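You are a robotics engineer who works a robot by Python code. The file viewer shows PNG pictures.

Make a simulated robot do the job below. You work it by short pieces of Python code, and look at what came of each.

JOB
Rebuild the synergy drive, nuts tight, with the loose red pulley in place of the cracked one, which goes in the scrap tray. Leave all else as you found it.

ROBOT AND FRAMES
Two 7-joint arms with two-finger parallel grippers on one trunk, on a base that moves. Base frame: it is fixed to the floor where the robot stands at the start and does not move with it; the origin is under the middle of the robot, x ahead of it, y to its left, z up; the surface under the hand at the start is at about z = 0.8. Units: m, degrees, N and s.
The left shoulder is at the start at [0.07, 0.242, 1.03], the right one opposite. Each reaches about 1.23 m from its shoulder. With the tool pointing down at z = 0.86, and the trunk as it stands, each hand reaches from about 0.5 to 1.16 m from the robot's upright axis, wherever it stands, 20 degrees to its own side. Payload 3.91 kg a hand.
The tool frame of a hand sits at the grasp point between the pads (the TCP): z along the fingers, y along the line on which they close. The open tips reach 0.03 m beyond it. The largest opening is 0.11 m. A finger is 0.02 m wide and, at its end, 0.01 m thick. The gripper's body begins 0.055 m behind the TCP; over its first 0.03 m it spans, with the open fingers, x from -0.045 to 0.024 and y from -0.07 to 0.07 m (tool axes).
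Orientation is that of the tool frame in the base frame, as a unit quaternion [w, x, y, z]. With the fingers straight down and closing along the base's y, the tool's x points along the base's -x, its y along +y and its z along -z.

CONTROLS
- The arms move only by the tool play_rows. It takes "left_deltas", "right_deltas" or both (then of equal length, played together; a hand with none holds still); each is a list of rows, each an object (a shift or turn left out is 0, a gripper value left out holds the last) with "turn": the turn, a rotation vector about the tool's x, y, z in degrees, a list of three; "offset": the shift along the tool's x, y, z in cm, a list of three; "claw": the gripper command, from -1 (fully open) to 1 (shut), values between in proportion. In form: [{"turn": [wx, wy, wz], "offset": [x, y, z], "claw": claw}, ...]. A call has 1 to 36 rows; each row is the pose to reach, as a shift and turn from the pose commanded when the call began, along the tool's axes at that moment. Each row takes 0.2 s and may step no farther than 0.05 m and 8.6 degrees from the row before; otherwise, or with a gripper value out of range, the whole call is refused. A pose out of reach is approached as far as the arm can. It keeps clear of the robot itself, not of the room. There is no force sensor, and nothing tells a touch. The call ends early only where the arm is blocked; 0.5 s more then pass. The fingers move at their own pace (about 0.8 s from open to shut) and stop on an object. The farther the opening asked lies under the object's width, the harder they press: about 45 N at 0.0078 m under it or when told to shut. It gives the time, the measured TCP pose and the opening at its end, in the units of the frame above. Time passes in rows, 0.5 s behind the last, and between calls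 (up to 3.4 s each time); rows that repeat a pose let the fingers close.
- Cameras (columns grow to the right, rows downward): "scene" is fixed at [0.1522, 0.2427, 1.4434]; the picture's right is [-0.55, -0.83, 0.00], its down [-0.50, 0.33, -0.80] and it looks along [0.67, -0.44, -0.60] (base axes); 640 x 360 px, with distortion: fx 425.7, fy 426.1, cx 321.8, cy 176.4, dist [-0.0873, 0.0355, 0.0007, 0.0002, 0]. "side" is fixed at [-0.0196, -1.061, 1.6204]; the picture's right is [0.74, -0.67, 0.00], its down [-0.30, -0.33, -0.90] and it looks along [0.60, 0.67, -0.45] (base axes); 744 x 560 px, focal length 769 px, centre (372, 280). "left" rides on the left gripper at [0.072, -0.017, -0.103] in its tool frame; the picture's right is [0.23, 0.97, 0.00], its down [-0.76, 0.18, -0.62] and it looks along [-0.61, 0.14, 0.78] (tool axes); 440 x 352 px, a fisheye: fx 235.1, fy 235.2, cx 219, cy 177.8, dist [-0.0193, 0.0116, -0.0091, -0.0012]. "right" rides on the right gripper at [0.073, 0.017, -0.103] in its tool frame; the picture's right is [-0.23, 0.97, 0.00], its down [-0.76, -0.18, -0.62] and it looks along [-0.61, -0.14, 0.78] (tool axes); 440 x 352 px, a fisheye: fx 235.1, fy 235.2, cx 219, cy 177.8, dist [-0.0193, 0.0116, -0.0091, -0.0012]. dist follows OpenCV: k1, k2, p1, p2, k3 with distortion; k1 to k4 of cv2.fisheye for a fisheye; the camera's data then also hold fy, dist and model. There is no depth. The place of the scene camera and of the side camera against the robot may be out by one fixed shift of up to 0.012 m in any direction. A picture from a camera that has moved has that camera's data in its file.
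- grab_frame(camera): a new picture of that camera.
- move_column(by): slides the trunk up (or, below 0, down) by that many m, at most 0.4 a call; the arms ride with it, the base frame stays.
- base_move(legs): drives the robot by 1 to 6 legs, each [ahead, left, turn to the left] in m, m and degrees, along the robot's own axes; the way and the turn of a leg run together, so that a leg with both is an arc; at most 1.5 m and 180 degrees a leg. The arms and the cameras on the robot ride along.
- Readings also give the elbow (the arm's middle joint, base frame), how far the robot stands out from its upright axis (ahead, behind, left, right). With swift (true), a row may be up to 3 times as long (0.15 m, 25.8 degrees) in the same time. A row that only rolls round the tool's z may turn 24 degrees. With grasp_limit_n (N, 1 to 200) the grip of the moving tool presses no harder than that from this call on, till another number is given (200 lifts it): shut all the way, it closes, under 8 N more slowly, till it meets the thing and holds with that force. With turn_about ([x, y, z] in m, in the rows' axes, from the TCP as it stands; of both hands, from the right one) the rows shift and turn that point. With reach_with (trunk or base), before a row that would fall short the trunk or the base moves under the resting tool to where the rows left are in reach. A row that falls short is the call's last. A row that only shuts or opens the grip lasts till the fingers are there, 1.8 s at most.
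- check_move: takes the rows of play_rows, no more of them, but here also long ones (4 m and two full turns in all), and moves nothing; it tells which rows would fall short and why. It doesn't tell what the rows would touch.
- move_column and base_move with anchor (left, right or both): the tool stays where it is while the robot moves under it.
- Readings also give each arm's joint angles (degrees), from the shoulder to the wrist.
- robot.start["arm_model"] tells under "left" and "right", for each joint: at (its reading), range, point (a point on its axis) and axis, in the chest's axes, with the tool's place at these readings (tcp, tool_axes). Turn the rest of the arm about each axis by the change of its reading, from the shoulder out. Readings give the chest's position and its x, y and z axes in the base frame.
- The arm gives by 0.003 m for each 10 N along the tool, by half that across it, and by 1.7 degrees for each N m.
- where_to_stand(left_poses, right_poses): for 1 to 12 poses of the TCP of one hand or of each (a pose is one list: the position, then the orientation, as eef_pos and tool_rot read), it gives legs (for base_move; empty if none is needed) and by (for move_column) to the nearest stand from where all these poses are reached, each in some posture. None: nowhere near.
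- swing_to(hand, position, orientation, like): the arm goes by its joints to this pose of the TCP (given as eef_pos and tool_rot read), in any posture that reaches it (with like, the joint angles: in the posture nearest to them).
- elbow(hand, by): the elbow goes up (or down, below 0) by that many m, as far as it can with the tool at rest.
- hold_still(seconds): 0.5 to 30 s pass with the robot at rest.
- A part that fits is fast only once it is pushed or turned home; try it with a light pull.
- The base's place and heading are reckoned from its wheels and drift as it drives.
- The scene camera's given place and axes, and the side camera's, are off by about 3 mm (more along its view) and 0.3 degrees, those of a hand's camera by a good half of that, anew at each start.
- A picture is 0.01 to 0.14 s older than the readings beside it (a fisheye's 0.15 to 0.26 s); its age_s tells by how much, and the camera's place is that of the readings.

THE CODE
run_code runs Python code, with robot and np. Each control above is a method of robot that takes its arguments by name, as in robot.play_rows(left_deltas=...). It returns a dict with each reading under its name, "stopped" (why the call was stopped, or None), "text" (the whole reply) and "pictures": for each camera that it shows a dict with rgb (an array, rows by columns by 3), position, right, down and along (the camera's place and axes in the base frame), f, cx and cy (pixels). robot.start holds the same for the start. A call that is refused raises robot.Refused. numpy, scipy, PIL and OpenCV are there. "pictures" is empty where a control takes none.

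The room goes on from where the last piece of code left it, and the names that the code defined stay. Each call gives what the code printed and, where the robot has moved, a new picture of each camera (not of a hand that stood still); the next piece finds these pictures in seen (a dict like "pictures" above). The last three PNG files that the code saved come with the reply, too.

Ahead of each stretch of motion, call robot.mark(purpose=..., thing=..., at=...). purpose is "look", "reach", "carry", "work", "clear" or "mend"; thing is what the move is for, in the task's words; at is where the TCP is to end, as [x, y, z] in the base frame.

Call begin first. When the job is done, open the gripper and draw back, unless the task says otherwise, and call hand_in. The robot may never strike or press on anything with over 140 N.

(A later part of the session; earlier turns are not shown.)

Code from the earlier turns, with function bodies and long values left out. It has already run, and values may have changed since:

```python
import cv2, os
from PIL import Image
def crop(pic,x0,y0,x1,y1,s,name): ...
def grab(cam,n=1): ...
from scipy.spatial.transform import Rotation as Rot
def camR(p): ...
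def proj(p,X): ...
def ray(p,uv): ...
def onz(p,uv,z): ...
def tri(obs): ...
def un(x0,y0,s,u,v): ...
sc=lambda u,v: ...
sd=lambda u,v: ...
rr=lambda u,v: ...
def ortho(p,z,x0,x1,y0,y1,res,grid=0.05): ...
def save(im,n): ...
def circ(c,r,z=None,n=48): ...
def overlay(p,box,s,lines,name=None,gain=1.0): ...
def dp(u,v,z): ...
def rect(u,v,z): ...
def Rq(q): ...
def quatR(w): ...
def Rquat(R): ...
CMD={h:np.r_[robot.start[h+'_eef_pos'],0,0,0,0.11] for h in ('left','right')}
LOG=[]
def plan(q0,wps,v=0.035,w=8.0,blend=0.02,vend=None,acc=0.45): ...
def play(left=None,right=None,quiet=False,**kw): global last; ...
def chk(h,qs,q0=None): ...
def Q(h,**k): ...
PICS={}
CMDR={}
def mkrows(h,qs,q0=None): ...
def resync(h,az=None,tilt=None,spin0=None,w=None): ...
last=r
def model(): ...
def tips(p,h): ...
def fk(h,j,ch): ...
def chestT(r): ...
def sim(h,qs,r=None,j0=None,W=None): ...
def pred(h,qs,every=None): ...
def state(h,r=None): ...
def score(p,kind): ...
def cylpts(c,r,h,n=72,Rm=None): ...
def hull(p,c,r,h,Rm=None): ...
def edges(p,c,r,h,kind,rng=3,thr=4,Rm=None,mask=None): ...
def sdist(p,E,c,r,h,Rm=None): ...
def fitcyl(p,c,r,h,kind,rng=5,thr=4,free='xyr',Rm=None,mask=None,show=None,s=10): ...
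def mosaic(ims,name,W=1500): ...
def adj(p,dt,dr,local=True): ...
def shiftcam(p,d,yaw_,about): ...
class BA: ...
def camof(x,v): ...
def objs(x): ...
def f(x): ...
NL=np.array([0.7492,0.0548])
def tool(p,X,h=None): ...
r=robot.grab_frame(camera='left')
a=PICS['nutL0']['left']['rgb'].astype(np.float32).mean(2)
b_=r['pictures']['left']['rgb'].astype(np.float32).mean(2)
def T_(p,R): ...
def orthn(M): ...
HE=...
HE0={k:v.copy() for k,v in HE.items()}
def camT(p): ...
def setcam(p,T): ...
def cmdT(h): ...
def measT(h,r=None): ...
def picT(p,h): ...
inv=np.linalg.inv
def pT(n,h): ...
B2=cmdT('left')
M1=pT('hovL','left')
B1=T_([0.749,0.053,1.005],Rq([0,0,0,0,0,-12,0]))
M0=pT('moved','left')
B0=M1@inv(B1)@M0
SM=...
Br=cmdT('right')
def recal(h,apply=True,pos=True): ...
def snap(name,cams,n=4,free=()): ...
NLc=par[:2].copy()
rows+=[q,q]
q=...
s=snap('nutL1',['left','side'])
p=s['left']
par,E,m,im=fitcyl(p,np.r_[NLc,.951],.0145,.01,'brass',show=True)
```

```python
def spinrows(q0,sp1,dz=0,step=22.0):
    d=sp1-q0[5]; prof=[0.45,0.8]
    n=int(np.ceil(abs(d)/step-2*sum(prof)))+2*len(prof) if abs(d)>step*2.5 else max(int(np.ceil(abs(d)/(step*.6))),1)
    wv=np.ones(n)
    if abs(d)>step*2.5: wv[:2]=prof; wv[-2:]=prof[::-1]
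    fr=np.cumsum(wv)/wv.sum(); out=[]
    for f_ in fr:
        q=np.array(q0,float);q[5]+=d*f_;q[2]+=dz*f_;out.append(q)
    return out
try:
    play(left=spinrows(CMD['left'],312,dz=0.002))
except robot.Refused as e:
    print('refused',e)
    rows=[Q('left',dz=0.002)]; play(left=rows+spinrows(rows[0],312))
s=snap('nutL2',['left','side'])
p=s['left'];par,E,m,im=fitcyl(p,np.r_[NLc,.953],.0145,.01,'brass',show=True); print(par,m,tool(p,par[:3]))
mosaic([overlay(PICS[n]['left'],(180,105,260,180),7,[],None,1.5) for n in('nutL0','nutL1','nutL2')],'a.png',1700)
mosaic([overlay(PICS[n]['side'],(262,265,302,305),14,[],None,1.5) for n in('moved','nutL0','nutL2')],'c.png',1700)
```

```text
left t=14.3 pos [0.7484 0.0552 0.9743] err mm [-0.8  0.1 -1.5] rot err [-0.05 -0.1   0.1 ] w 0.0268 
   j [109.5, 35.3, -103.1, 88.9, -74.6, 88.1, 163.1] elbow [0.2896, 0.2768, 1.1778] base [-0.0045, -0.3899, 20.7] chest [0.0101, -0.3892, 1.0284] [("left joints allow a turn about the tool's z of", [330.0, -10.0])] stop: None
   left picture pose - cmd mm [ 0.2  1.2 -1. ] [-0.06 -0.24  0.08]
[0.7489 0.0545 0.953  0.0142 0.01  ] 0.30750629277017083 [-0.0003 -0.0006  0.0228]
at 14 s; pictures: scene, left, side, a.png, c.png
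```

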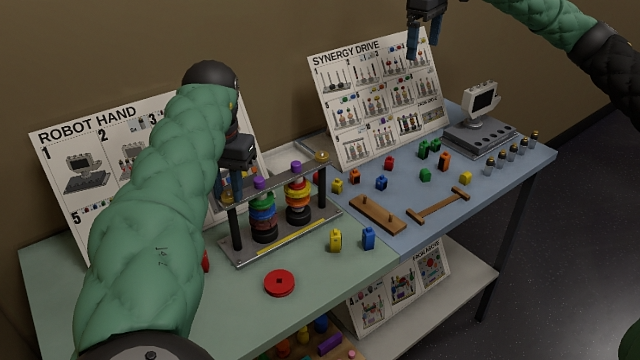

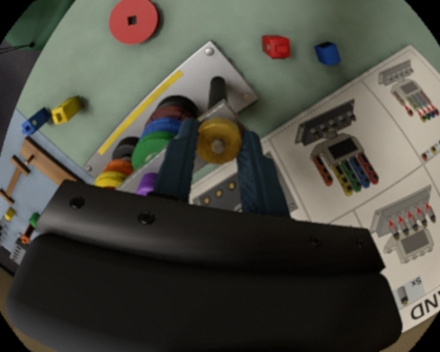

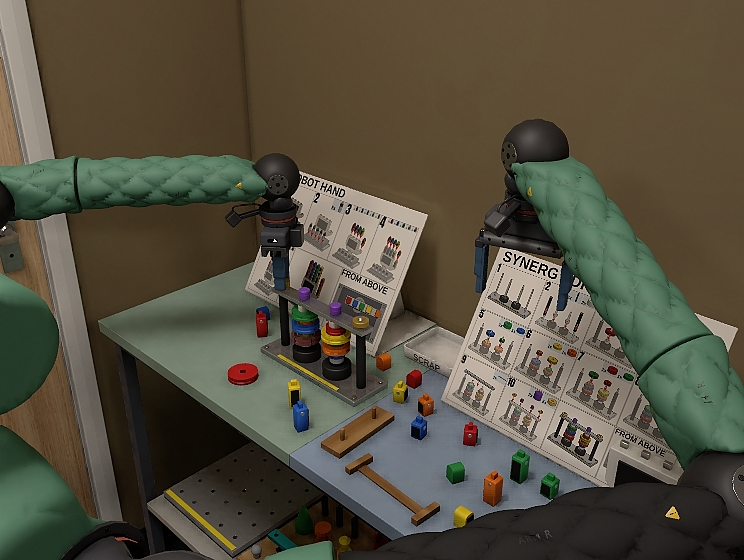

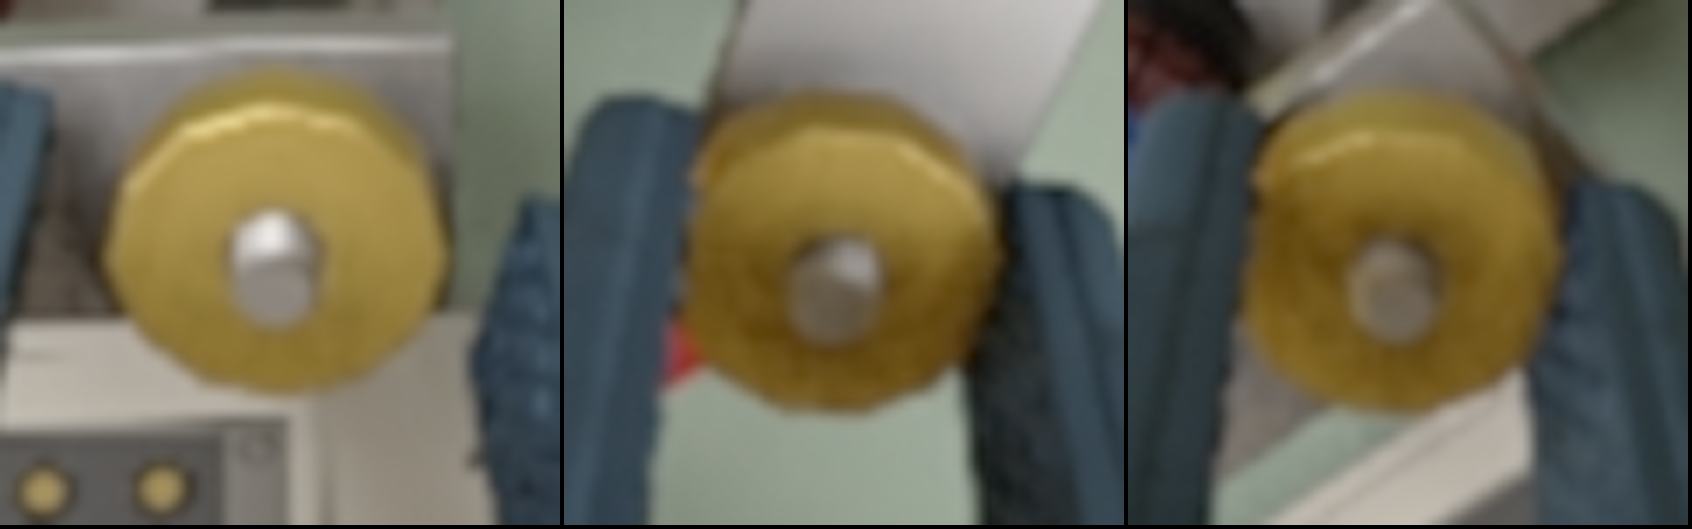

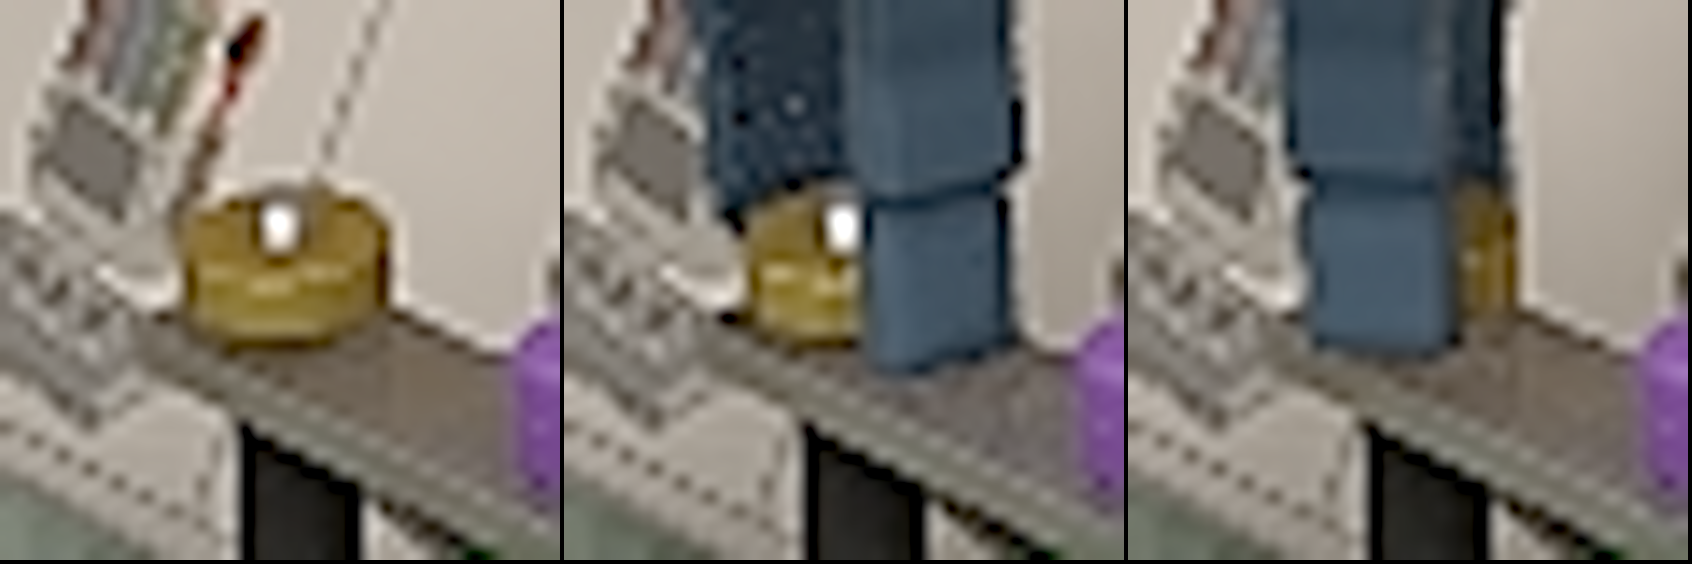

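```python
play(left=[Q('left',dz=0.002),Q('left',dz=0.004)])
s=snap('nutL3',['left','side'])
mosaic([overlay(PICS[n]['left'],(180,105,260,180),7,[],None,1.5) for n in('nutL2','nutL3')]+[overlay(PICS[n]['side'],(262,265,302,305),14,[],None,1.5) for n in('nutL2','nutL3')],'a.png',1200)
```

```text
left t=14.8 pos [0.7484 0.0553 0.9743] err mm [-0.8  0.2 -5.5] rot err [-0.05 -0.1   0.1 ] w 0.0268 
   j [109.5, 35.3, -103.1, 88.9, -74.5, 88.2, 163.0] elbow [0.2896, 0.2768, 1.1778] base [-0.0045, -0.3899, 20.7] chest [0.0106, -0.389, 1.0283] [("left joints allow a turn about the tool's z of", [330.0, -10.0])] stop: None
   left picture pose - cmd mm [ 0.1  1.1 -3.5] [-0.15 -0.1   0.07]
at 15 s; pictures: scene, side, a.png
```

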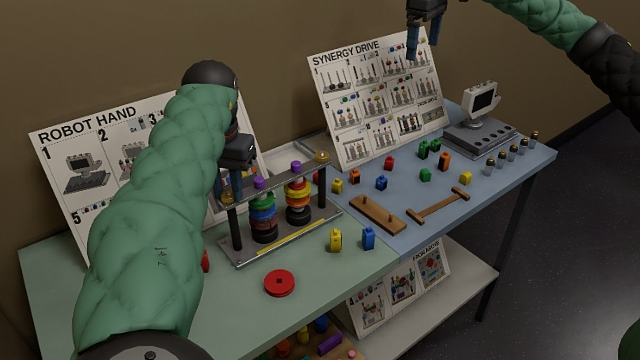

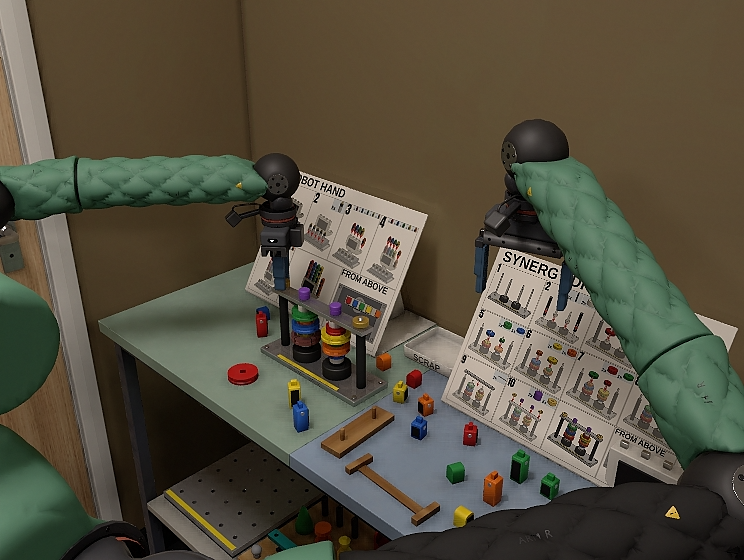

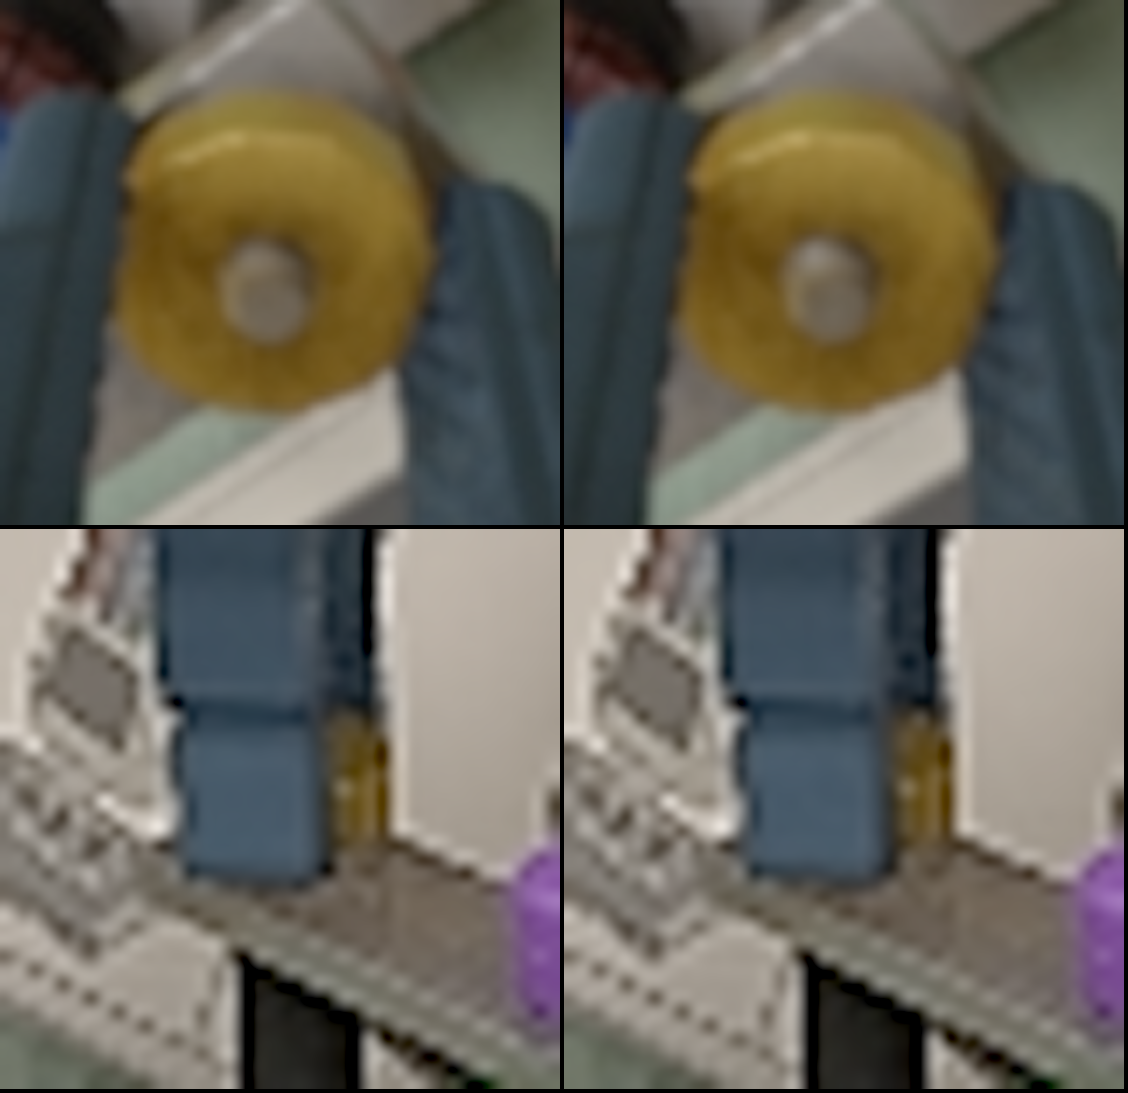

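```python
def W(q,**k):
    q=np.array(q,float)
    for i,n in enumerate(['x','y','z','az','tilt','spin','w']):
        if n in k: q[i]=k[n]
        if 'd'+n in k: q[i]+=k['d'+n]
    if 'p' in k: q[:len(k['p'])]=k['p']
    return q
def stroke(h,zg,sp0,sp1,dz,wopen=0.042):
    q=Q(h,z=zg); rows=[q,W(q,w=wopen)]
    rows+=spinrows(rows[-1],sp0,step=23.5); rows.append(W(rows[-1],w=0)); rows+=spinrows(rows[-1],sp1,dz=dz,step=23.5); return rows
rows=stroke('left',0.9752,-16,314,0.005); print(len(rows))
play(left=rows)
s=snap('nutL4',['left','side'])
mosaic([overlay(PICS[n]['left'],(180,105,260,180),7,[],None,1.5) for n in('nutL2','nutL4')]+[overlay(PICS[n]['side'],(262,265,302,305),14,[],None,1.5) for n in('nutL2','nutL4')],'a.png',1200)
```

```text
35
left t=23.2 pos [0.749  0.0528 0.9766] err mm [-0.2 -2.3 -3.6] rot err [-0.26 -0.02 -0.16] w 0.0268 
   j [109.4, 35.2, -103.2, 88.8, -74.5, 88.1, 164.8] elbow [0.2922, 0.2794, 1.1741] base [-0.0045, -0.3899, 20.7] chest [0.0094, -0.3898, 1.0298] [("left joints allow a turn about the tool's z of", [330.0, -10.0])] stop: None
   left picture pose - cmd mm [-0.1  0.4 -3.5] [-0.19  0.07 -0.14]
at 23 s; pictures: scene, side, a.png
```

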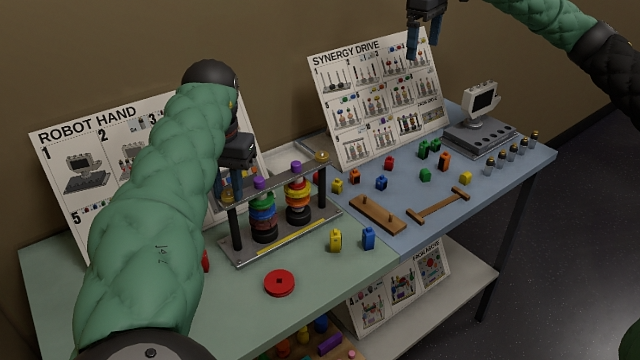

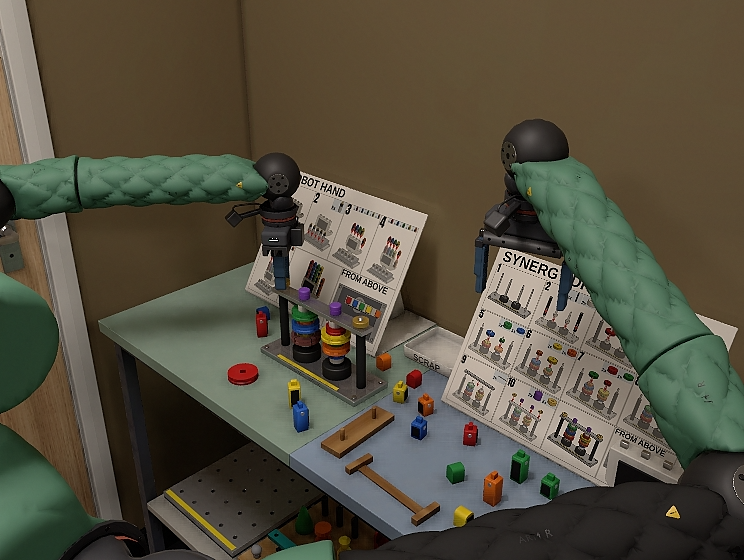

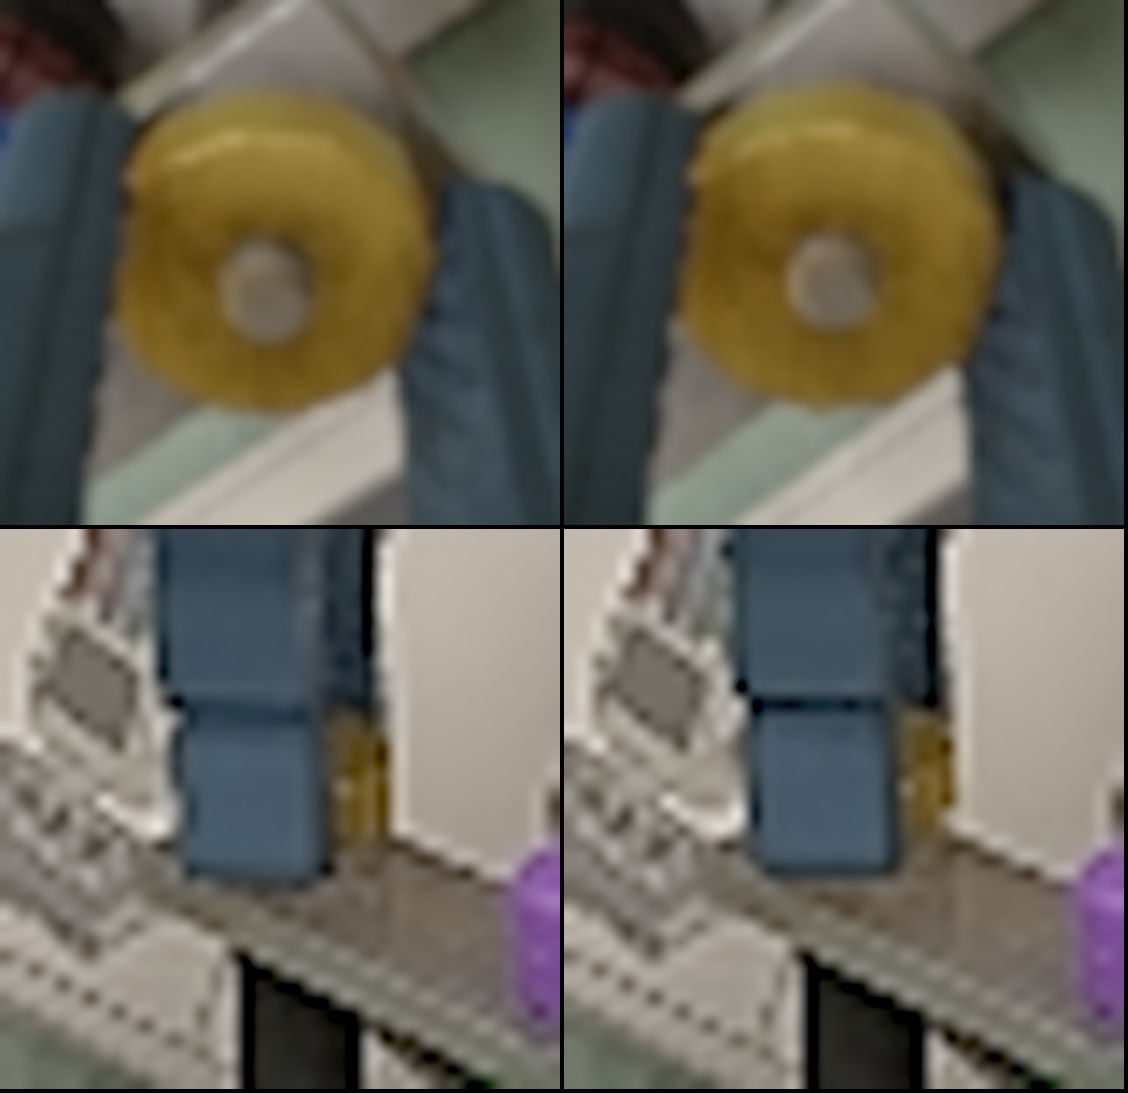

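```python
rows=stroke('left',0.9762,-16,314,0.005)
play(left=rows)
s=snap('nutL5',['left','side'])
mosaic([overlay(PICS[n]['left'],(180,105,260,180),7,[],None,1.5) for n in('nutL4','nutL5')]+[overlay(PICS[n]['side'],(262,265,302,305),14,[],None,1.5) for n in('nutL4','nutL5')],'a.png',1200)
```

```text
left t=31.5 pos [0.7489 0.0538 0.9772] err mm [-0.3 -1.3 -4. ] rot err [ 0.06 -0.15  0.1 ] w 0.0268 
   j [109.2, 35.3, -102.9, 89.1, -74.9, 88.2, 165.3] elbow [0.2904, 0.2759, 1.1762] base [-0.0045, -0.3899, 20.7] chest [0.01, -0.389, 1.032] [("left joints allow a turn about the tool's z of", [330.0, -10.0])] stop: None
   left picture pose - cmd mm [ 0.4  0.1 -4.8] [ 0.01 -0.17  0.05]
at 32 s; pictures: scene, side, a.png
```

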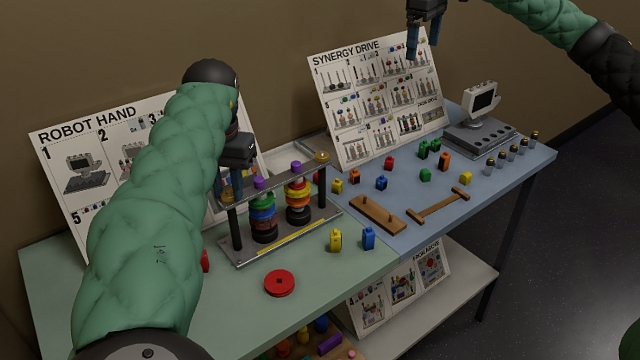

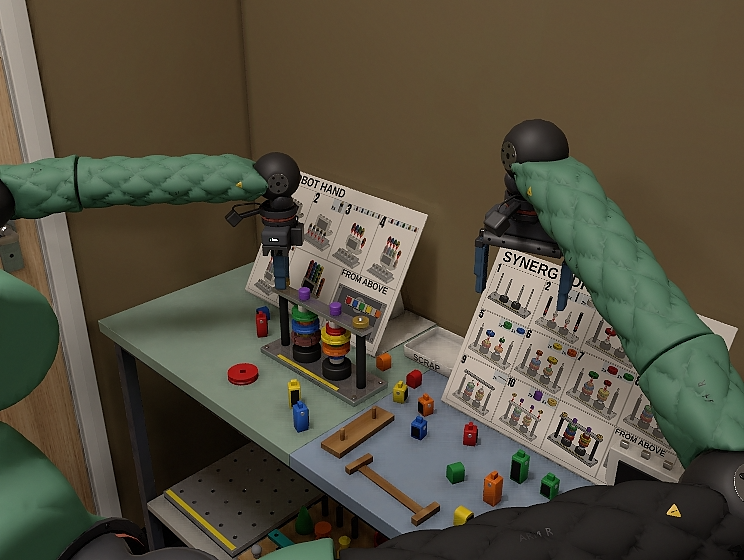

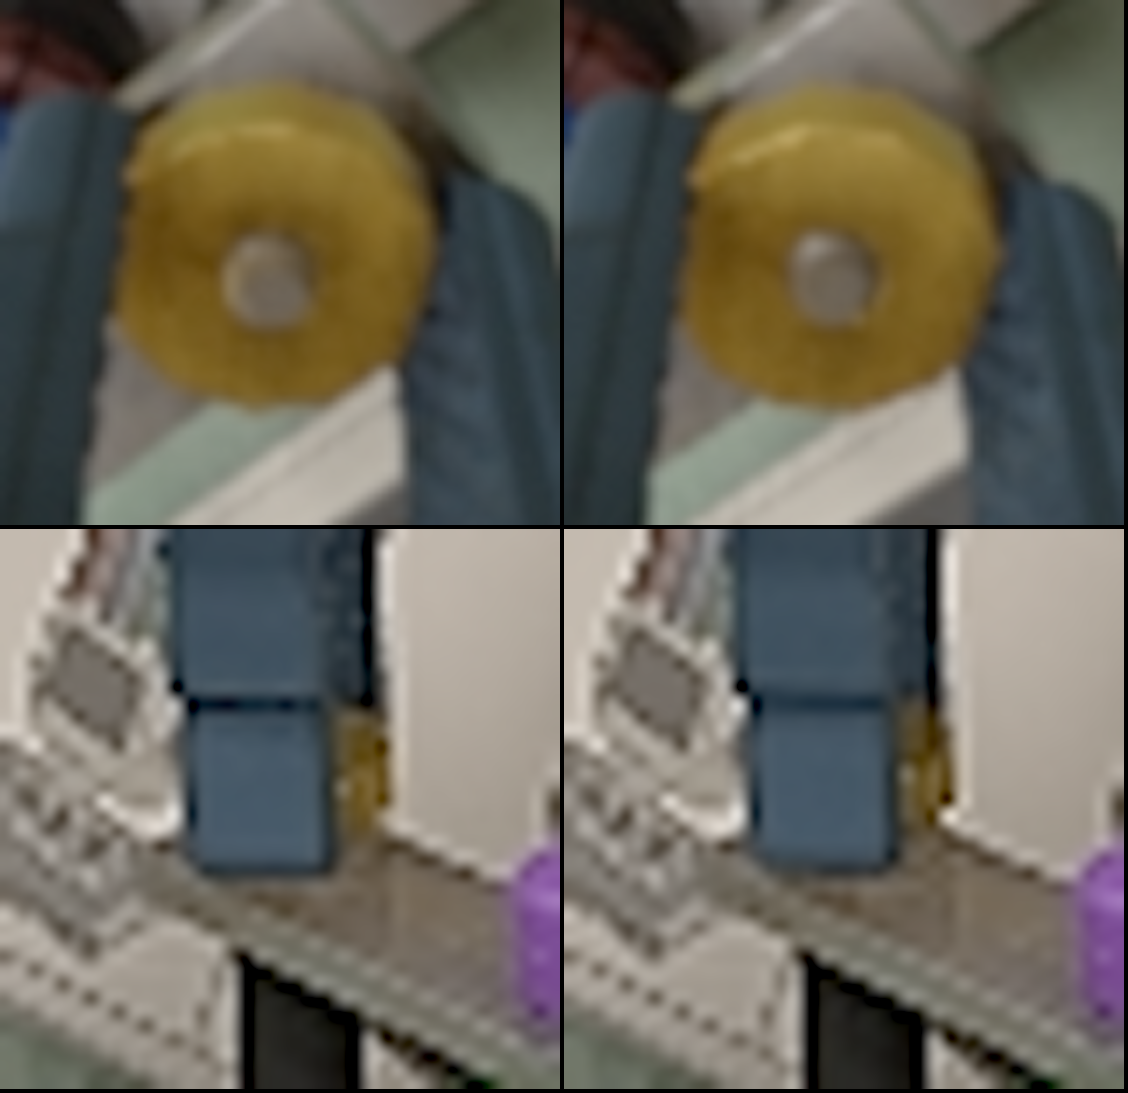

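```python
TOT={'L':984.0}
def zerr(h,s):
    T=cmdT(h); return 1000*np.mean([measT(h)[2,3]-T[2,3],s[h]['pic_T'][2,3]-T[2,3]])
def unscrew(h,key,z0,sp0,sp1,n):
    ims=[]
    for i in range(n):
        zg=z0+TOT[key]/360*0.00125
        play(**{h:stroke(h,zg,sp0,sp1,0.0055)},quiet=True); TOT[key]+=abs(sp1-sp0)
        s=snap('nut%s_%d'%(key,TOT[key]),[h],n=2); e=zerr(h,s)
        print(TOT[key],'grip z %.4f'%zg,'zerr %.1f'%e,'w',last[h+'_gripper_width'],'j7',last[h+'_joint angles'][6],'elbow',last[h+'_elbow'])
        ims.append(overlay(s[h],(180,105,260,180),6,[],None,1.5))
        if e>-2.2: break
    mosaic(ims,'a.png',1500)
unscrew('left','L',0.9738,-16,314,3)
```

```text
left picture pose - cmd mm [ 0.1  1.1 -4.8] [-0.05 -0.13 -0.3 ]
1314.0 grip z 0.9772 zerr -4.9 w 0.0269 j7 164.7 elbow [0.2906, 0.2776, 1.1797]
   left picture pose - cmd mm [0.5 0.  0.4] [-0.27  0.06  0.21]
1644.0 grip z 0.9784 zerr -0.0 w 0.0268 j7 164.8 elbow [0.2924, 0.277, 1.1814]
at 48 s; pictures: scene, left, side, a.png
```

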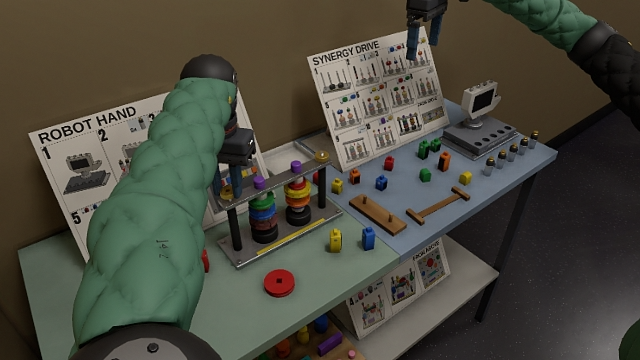

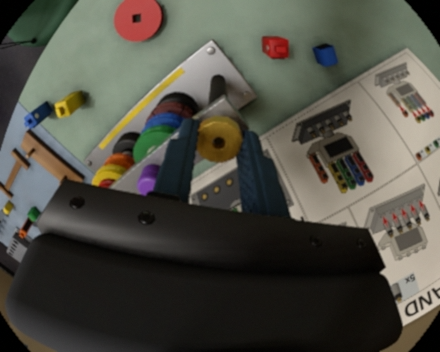

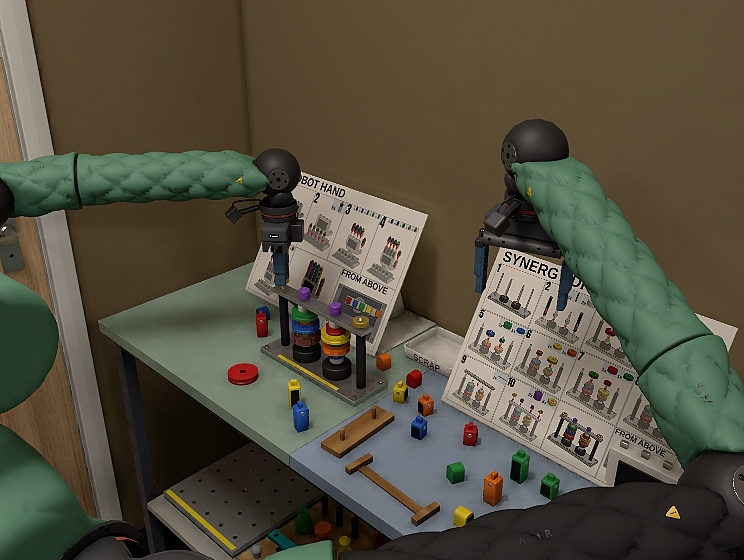

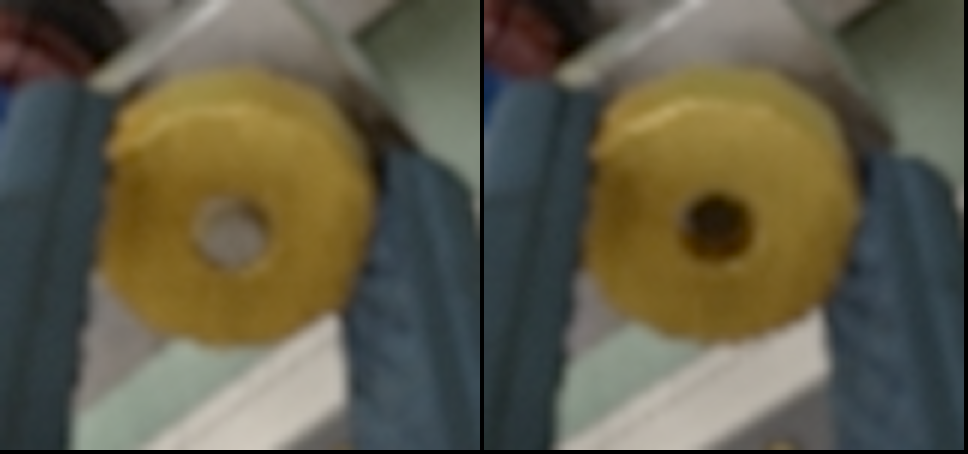

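```python
p=PICS['nutL1']['left']
crop(p,300,120,440,330,5,'a.png')
print('door foot',onz(p,[(328,178),(345,184),(305,205)],0.0))
D=PICS['moved']['side']
for uv in[(10,255),(75,260),(98,420)]:
    d=ray(D,uv)[0];o=D['position'];print(uv,o+d*(0.53-o[1])/d[1])
PK={'nutL':np.array([0.70,0.25]),'capL':np.array([0.625,0.26])}
q0=CMD['left']
pl=plan(q0,[W(q0,z=1.015),W(q0,p=[0.70,0.25,0.90],spin=274),W(q0,p=[0.70,0.25,0.842],spin=274),W(q0,p=[0.70,0.25,0.8325],spin=274)],v=[0.02,0.04,0.03,0.006],blend=[0.015,0.03,0])
print(np.round(np.array(pl)[:,[0,1,2,5]],3))
_=pred('left',pl); _=chk('left',pl)
```

```text
door foot [[-0.2498  0.3705  0.    ]
 [-0.4055  0.3366  0.    ]
 [-0.2838  0.6264  0.    ]]
(10, 255) [0.3966 0.53   0.952 ]
(75, 260) [0.5266 0.53   0.8999]
(98, 420) [0.5091 0.53   0.4728]
[[  0.749   0.055   0.992 314.   ]
 [  0.747   0.062   1.01  312.638]
 [  0.74    0.092   0.993 306.39 ]
 [  0.732   0.125   0.974 299.685]
 [  0.723   0.158   0.955 292.98 ]
 [  0.715   0.19    0.935 286.276]
 [  0.707   0.223   0.916 279.571]
 [  0.701   0.247   0.891 274.718]
 [  0.7     0.25    0.861 274.   ]
 [  0.7     0.25    0.843 274.   ]
 [  0.7     0.25    0.837 274.   ]
 [  0.7     0.25    0.832 274.   ]]
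rows 12 end j [ 100.   48. -106.   86.  -82.   83.  110.] j7 range [110. 164.] j6 max 91.0 elbow end [0.202 0.351 1.091] elbow ymax 0.351 zmin 1.091
every row is in reach
at 48 s; pictures: scene, side, a.png
```

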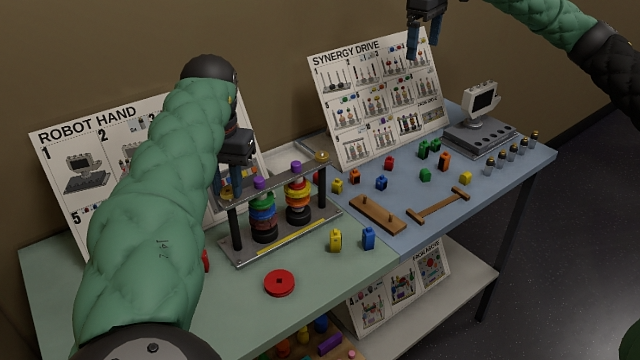

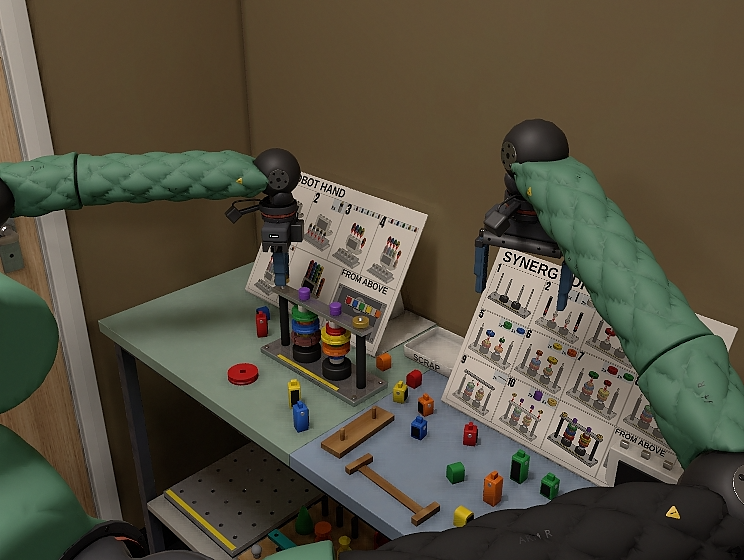

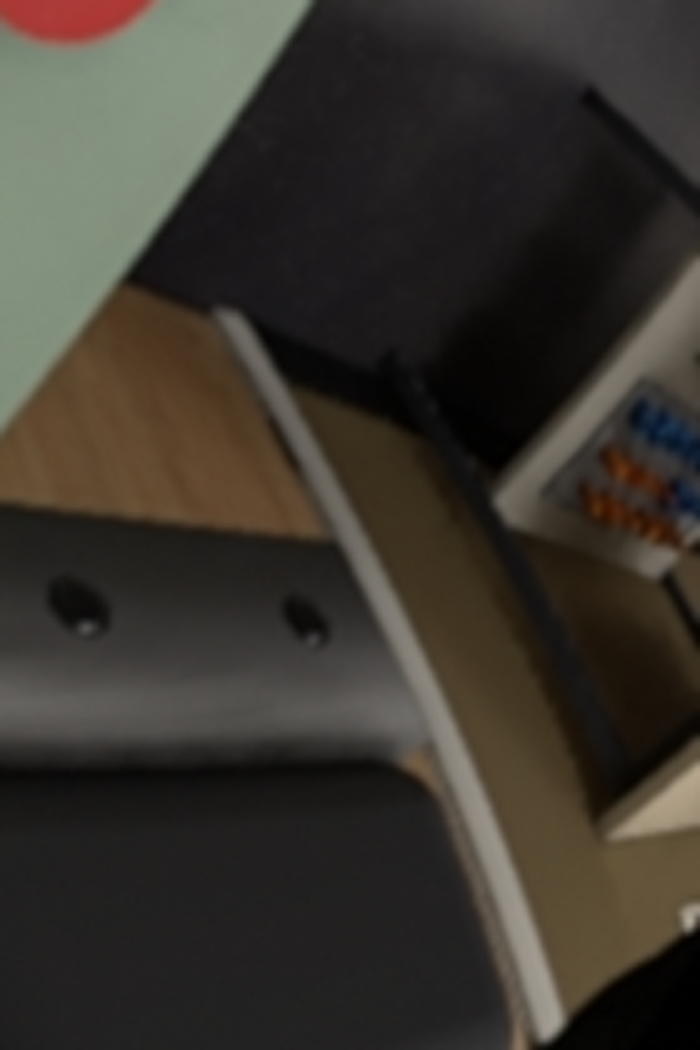

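```python
Sx=PICS['start']['scene']
print('table corner',onz(Sx,[(557,152),(401,254)],0.8))
for z in(0,-0.1,-0.2,-0.3,-0.4):
    print(z,'leg foot',onz(Sx,(479,321),z),'skirt',onz(Sx,[(560,150),(608,116)],z)[:,:2].ravel())
    print('     door',onz(p,[un(300,120,5,*a) for a in[(130,288),(215,312),(245,318),(520,445)]],z)[:,:2].ravel())
# door frame seen twice from side camera and hand camera
crop(Sx,440,90,640,360,4,'a.png')
for n in('nutL1','nutL2','moved','hovL'):
    save(cv2.resize((255*(PICS[n]['left']['rgbf']/255)**0.6).astype(np.uint8),None,fx=1.6,fy=1.6),'t_%s.jpg'%n)
mosaic([np.array(Image.open('t_%s.jpg'%n)) for n in('nutL1','nutL2','moved','hovL')],'b.png')
```

```text
table corner [[ 0.602  -0.85    0.8   ]
 [ 0.5617 -0.2228  0.8   ]]
0 leg foot [ 0.627  -0.8177  0.    ] skirt [ 1.1638 -2.2469  1.226  -2.9856]
     door [-0.2297  0.3752 -0.374   0.3351 -0.4255  0.3168 -1.235   0.1809]
-0.1 leg foot [ 0.6599 -0.8911 -0.1   ] skirt [ 1.2339 -2.4194  1.3004 -3.2093]
     door [-0.3241  0.4108 -0.4818  0.367  -0.5381  0.347  -1.4228  0.1985]
-0.2 leg foot [ 0.6928 -0.9646 -0.2   ] skirt [ 1.304  -2.5919  1.3748 -3.433 ]
     door [-0.4185  0.4464 -0.5896  0.399  -0.6507  0.3772 -1.6106  0.2161]
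-0.3 leg foot [ 0.7257 -1.038  -0.3   ] skirt [ 1.3741 -2.7644  1.4491 -3.6566]
     door [-0.5129  0.482  -0.6975  0.4309 -0.7633  0.4074 -1.7983  0.2337]
-0.4 leg foot [ 0.7586 -1.1115 -0.4   ] skirt [ 1.4442 -2.9369  1.5235 -3.8803]
     door [-0.6074  0.5177 -0.8053  0.4628 -0.8759  0.4376 -1.9861  0.2513]
at 48 s; pictures: a.png, b.png
```

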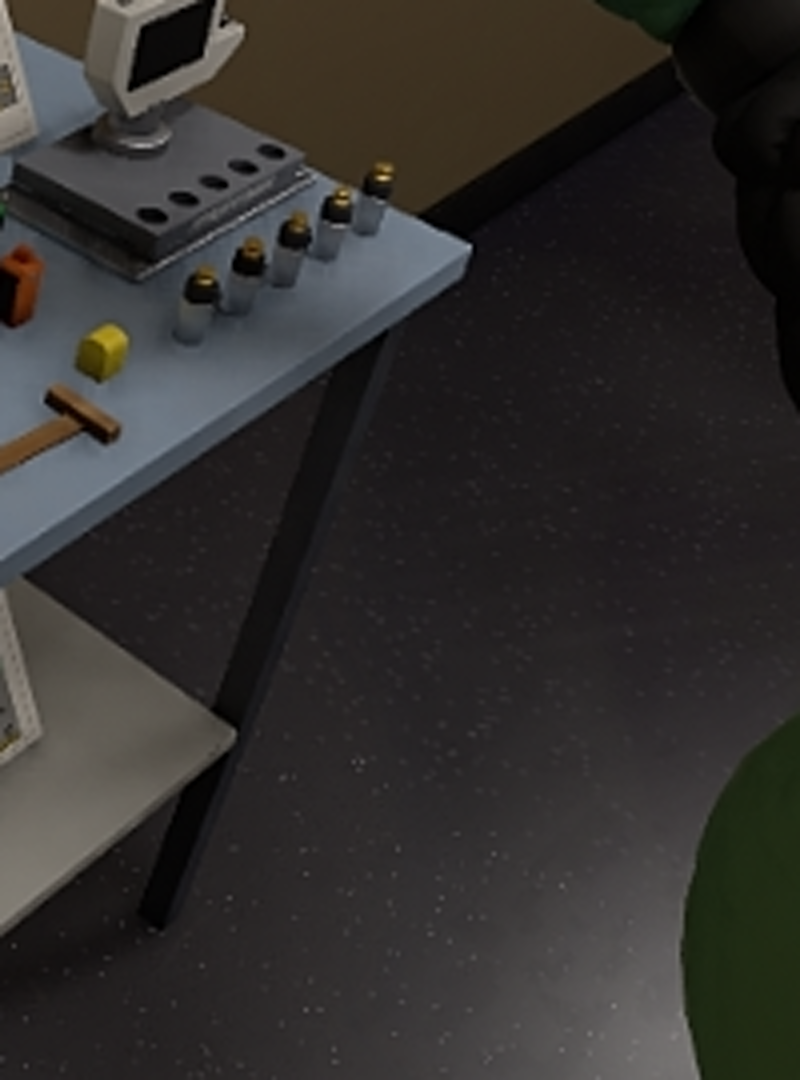

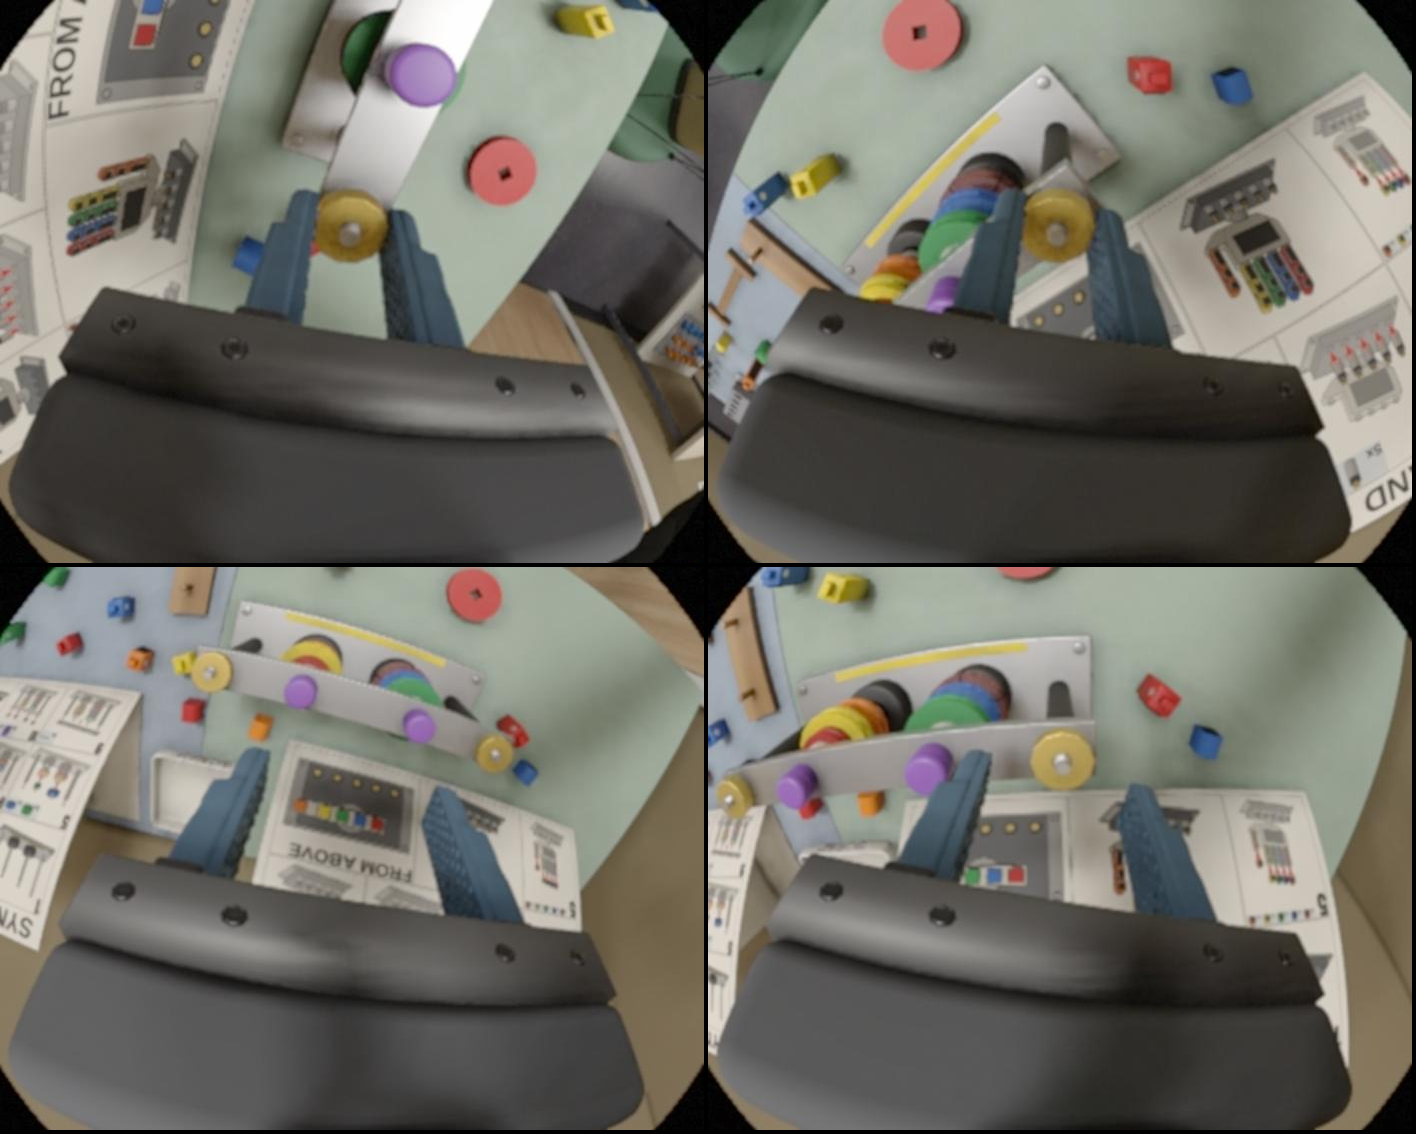

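```python
def wallgap(e): return (0.42+0.194*e[0]-e[1])/1.019-0.085
def swivel(h,j,dz,r=None):
    r=last if r is None else r; ch=chestT(r); j=np.array(j,float); z0=fk(h,j,ch)[2][3][2]
    for it in range(600):
        p,R,pts,ax=fk(h,j,ch)
        if (pts[3][2]-z0-dz)*np.sign(dz)>0:break
        J=np.r_[np.cross(ax,p-pts).T,ax.T]; n=np.linalg.svd(J)[2][-1]
        ez=np.cross(ax[:3],pts[3]-pts[:3])[:,2]@n[:3]; j+=0.25*n*np.sign(ez)*np.sign(dz)
    return j
def pred(h,qs,j0=None):
    o=sim(h,qs,j0=j0); J=np.array([a for a,b in o]);E=np.array([b for a,b in o])
    print('rows',len(qs),'end j',np.round(J[-1]),'jmin',np.round(J.min(0)),'jmax',np.round(J.max(0)),'elbow end',np.round(E[-1],3),'wall gap min %.3f'%min(wallgap(e) for e in E))
    return o
tests={'nutpark':[0.70,0.25,0.8325,0,0,274,0],'cappark':[0.625,0.26,0.8325,0,0,230,0],'capL':[.753,-.01,.975,0,0,274,0],'stackTop':[.74,-.011,.97,3.6,30,180,0],'green':[.59,.115,.826,3.6,30,180,0],'blue':[.655,.19,.826,3.6,30,180,0],'yellow':[.585,-.055,.826,3.6,30,180,0],'newred':[.617,.018,.826,30,30,180,0],'tray':[.96,-.18,.84,3.6,30,180,0]}
for dz in(0.001,0.10,0.15):
    j0=swivel('left',last['left_joint angles'],dz);print('raise',dz,np.round(j0))
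    for k,q in tests.items():
        print('  %-9s'%k,end='');pred('left',plan(CMD['left'],[q]),j0=j0)
```

```text
raise 0.001 [ 110.   35. -104.   88.  -74.   88.  165.]
  nutpark  rows 10 end j [ 101.   48. -106.   86.  -82.   82.  110.] jmin [ 101.   35. -106.   86.  -82.   82.  110.] jmax [ 110.   48. -104.   89.  -74.   89.  163.] elbow end [0.202 0.351 1.094] wall gap min 0.022
  cappark  rows 13 end j [ 101.   56. -105.   96.  -84.   84.   68.] jmin [ 101.   35. -105.   88.  -84.   84.   68.] jmax [ 110.   56. -104.   96.  -74.   89.  163.] elbow end [0.13  0.379 1.085] wall gap min -0.020
  capL     rows 8 end j [ 108.   32. -100.   90.  -75.   89.  130.] jmin [ 108.   32. -104.   88.  -75.   89.  130.] jmax [ 110.   35. -100.   90.  -73.   89.  163.] elbow end [0.319 0.258 1.171] wall gap min 0.110
  stackTop rows 19 end j [ 108.   40. -101.  107. -100.   68.   54.] jmin [ 108.   35. -104.   88. -100.   68.   54.] jmax [110.  40. -99. 107. -74.  89. 163.] elbow end [0.254 0.309 1.161] wall gap min 0.072
  green    rows 19 end j [ 103.   62. -109.  123. -112.   59.   51.] jmin [ 103.   35. -109.   89. -112.   59.   51.] jmax [ 110.   62. -102.  123.  -74.   89.  163.] elbow end [0.078 0.391 1.084] wall gap min -0.042
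  blue     rows 19 end j [ 101.   60. -107.  110. -106.   56.   39.] jmin [ 101.   35. -107.   89. -106.   56.   39.] jmax [ 110.   60. -102.  110.  -74.   89.  163.] elbow end [0.098 0.388 1.078] wall gap min -0.035
  yellow   rows 19 end j [ 105.   47. -111.  130. -118.   65.   74.] jmin [ 105.   35. -111.   89. -118.   65.   74.] jmax [ 110.   47. -102.  130.  -74.   88.  163.] elbow end [0.208 0.343 1.122] wall gap min 0.030
  newred   rows 16 end j [ 108.   46. -115.  124. -117.   73.   93.] jmin [ 107.   35. -115.   89. -117.   72.   93.] jmax [ 110.   46. -103.  124.  -74.   88.  163.] elbow end [0.212 0.337 1.141] wall gap min 0.034
  tray     rows 19 end j [  98.   10. -105.   74. -102.   59.   53.] jmin [  98.   10. -105.   74. -102.   59.   53.] jmax [ 110.   35. -101.   88.  -74.   88.  163.] elbow end [0.456 0.106 1.101] wall gap min 0.111
raise 0.1 [ 124.   30. -125.   88.  -60.   76.  159.]
  nutpark  rows 10 end j [ 114.   44. -127.   86.  -71.   72.  107.] jmin [ 114.   30. -127.   86.  -71.   72.  107.] jmax [ 123.   44. -125.   89.  -60.   76.  158.] elbow end [0.215 0.327 1.174] wall gap min 0.047
  cappark  rows 13 end j [ 115.   53. -125.   96.  -76.   74.   66.] jmin [ 115.   30. -125.   88.  -76.   74.   66.] jmax [ 123.   53. -124.   96.  -60.   77.  157.] elbow end [0.14  0.362 1.159] wall gap min -0.002
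  capL     rows 8 end j [ 120.   28. -118.   90.  -63.   78.  126.] jmin [ 120.   28. -125.   88.  -63.   77.  126.] jmax [ 124.   30. -118.   90.  -60.   78.  158.] elbow end [0.307 0.224 1.262] wall gap min 0.151
  stackTop rows 19 end j [ 121.   37. -117.  107.  -93.   57.   55.] jmin [ 120.   30. -125.   88.  -93.   57.   55.] jmax [ 124.   37. -117.  107.  -60.   76.  158.] elbow end [0.244 0.28  1.248] wall gap min 0.099
  green    rows 19 end j [ 121.   57. -131.  123. -110.   49.   56.] jmin [ 120.   30. -131.   89. -110.   49.   56.] jmax [ 124.   57. -123.  123.  -60.   76.  158.] elbow end [0.093 0.371 1.173] wall gap min -0.020
  blue     rows 19 end j [ 116.   56. -127.  110. -102.   47.   42.] jmin [ 116.   30. -127.   89. -102.   47.   42.] jmax [ 124.   56. -123.  110.  -60.   76.  157.] elbow end [0.111 0.371 1.156] wall gap min -0.016
  yellow   rows 19 end j [ 121.   40. -130.  130. -117.   52.   82.] jmin [ 121.   30. -130.   89. -117.   52.   82.] jmax [ 124.   41. -122.  130.  -60.   76.  158.] elbow end [0.222 0.3   1.234] wall gap min 0.071
  newred   rows 16 end j [ 124.   37. -135.  124. -113.   59.  101.] jmin [ 123.   30. -135.   89. -113.   58.  101.] jmax [ 124.   39. -124.  124.  -60.   76.  158.] elbow end [0.229 0.284 1.258] wall gap min 0.080
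  tray     rows 19 end j [ 106.    7. -118.   74.  -92.   51.   54.] jmin [ 106.    7. -124.   74.  -92.   51.   54.] jmax [ 123.   30. -116.   88.  -60.   76.  158.] elbow end [0.456 0.08  1.162] wall gap min 0.152
raise 0.15 [ 130.   25. -136.   88.  -51.   70.  155.]
  nutpark  rows 10 end j [ 119.   40. -137.   86.  -64.   66.  105.] jmin [ 119.   26. -137.   86.  -64.   66.  105.] jmax [ 130.   40. -136.   89.  -51.   70.  153.] elbow end [0.226 0.305 1.217] wall gap min 0.071
  cappark  rows 13 end j [ 121.   49. -135.   96.  -71.   69.   65.] jmin [ 121.   26. -136.   88.  -71.   69.   65.] jmax [ 130.   49. -135.   96.  -51.   70.  153.] elbow end [0.15  0.346 1.201] wall gap min 0.016
  capL     rows 8 end j [ 126.   24. -128.   90.  -56.   72.  122.] jmin [ 126.   24. -135.   88.  -56.   70.  122.] jmax [ 130.   25. -128.   90.  -51.   72.  153.] elbow end [0.304 0.193 1.308] wall gap min 0.189
  stackTop rows 19 end j [ 127.   34. -126.  107.  -89.   50.   55.] jmin [ 127.   25. -135.   88.  -89.   50.   55.] jmax [ 130.   34. -125.  107.  -51.   70.  153.] elbow end [0.241 0.255 1.294] wall gap min 0.123
  green    rows 19 end j [ 129.   52. -142.  123. -109.   42.   59.] jmin [ 128.   26. -142.   89. -109.   42.   59.] jmax [ 130.   52. -133.  123.  -52.   70.  153.] elbow end [0.108 0.348 1.231] wall gap min 0.007
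  blue     rows 19 end j [ 124.   52. -138.  110.  -99.   41.   44.] jmin [ 124.   26. -138.   89.  -99.   41.   44.] jmax [ 130.   52. -133.  110.  -52.   70.  153.] elbow end [0.124 0.354 1.204] wall gap min 0.004
  yellow   rows 19 end j [ 129.   34. -139.  130. -117.   44.   88.] jmin [ 129.   25. -139.   89. -117.   44.   88.] jmax [ 130.   35. -132.  130.  -52.   70.  153.] elbow end [0.232 0.257 1.299] wall gap min 0.110
  newred   rows 16 end j [ 132.   30. -145.  124. -111.   49.  106.] jmin [ 130.   26. -145.   89. -111.   48.  106.] jmax [ 132.   34. -134.  124.  -52.   70.  153.] elbow end [0.244 0.229 1.326] wall gap min 0.123
  tray     rows 19 end j [ 109.    5. -124.   74.  -86.   46.   54.] jmin [ 109.    5. -135.   74.  -86.   46.   54.] jmax [ 130.   25. -124.   88.  -51.   70.  153.] elbow end [0.455 0.06  1.192] wall gap min 0.189
at 48 s; pictures: none, as the robot has not moved
```

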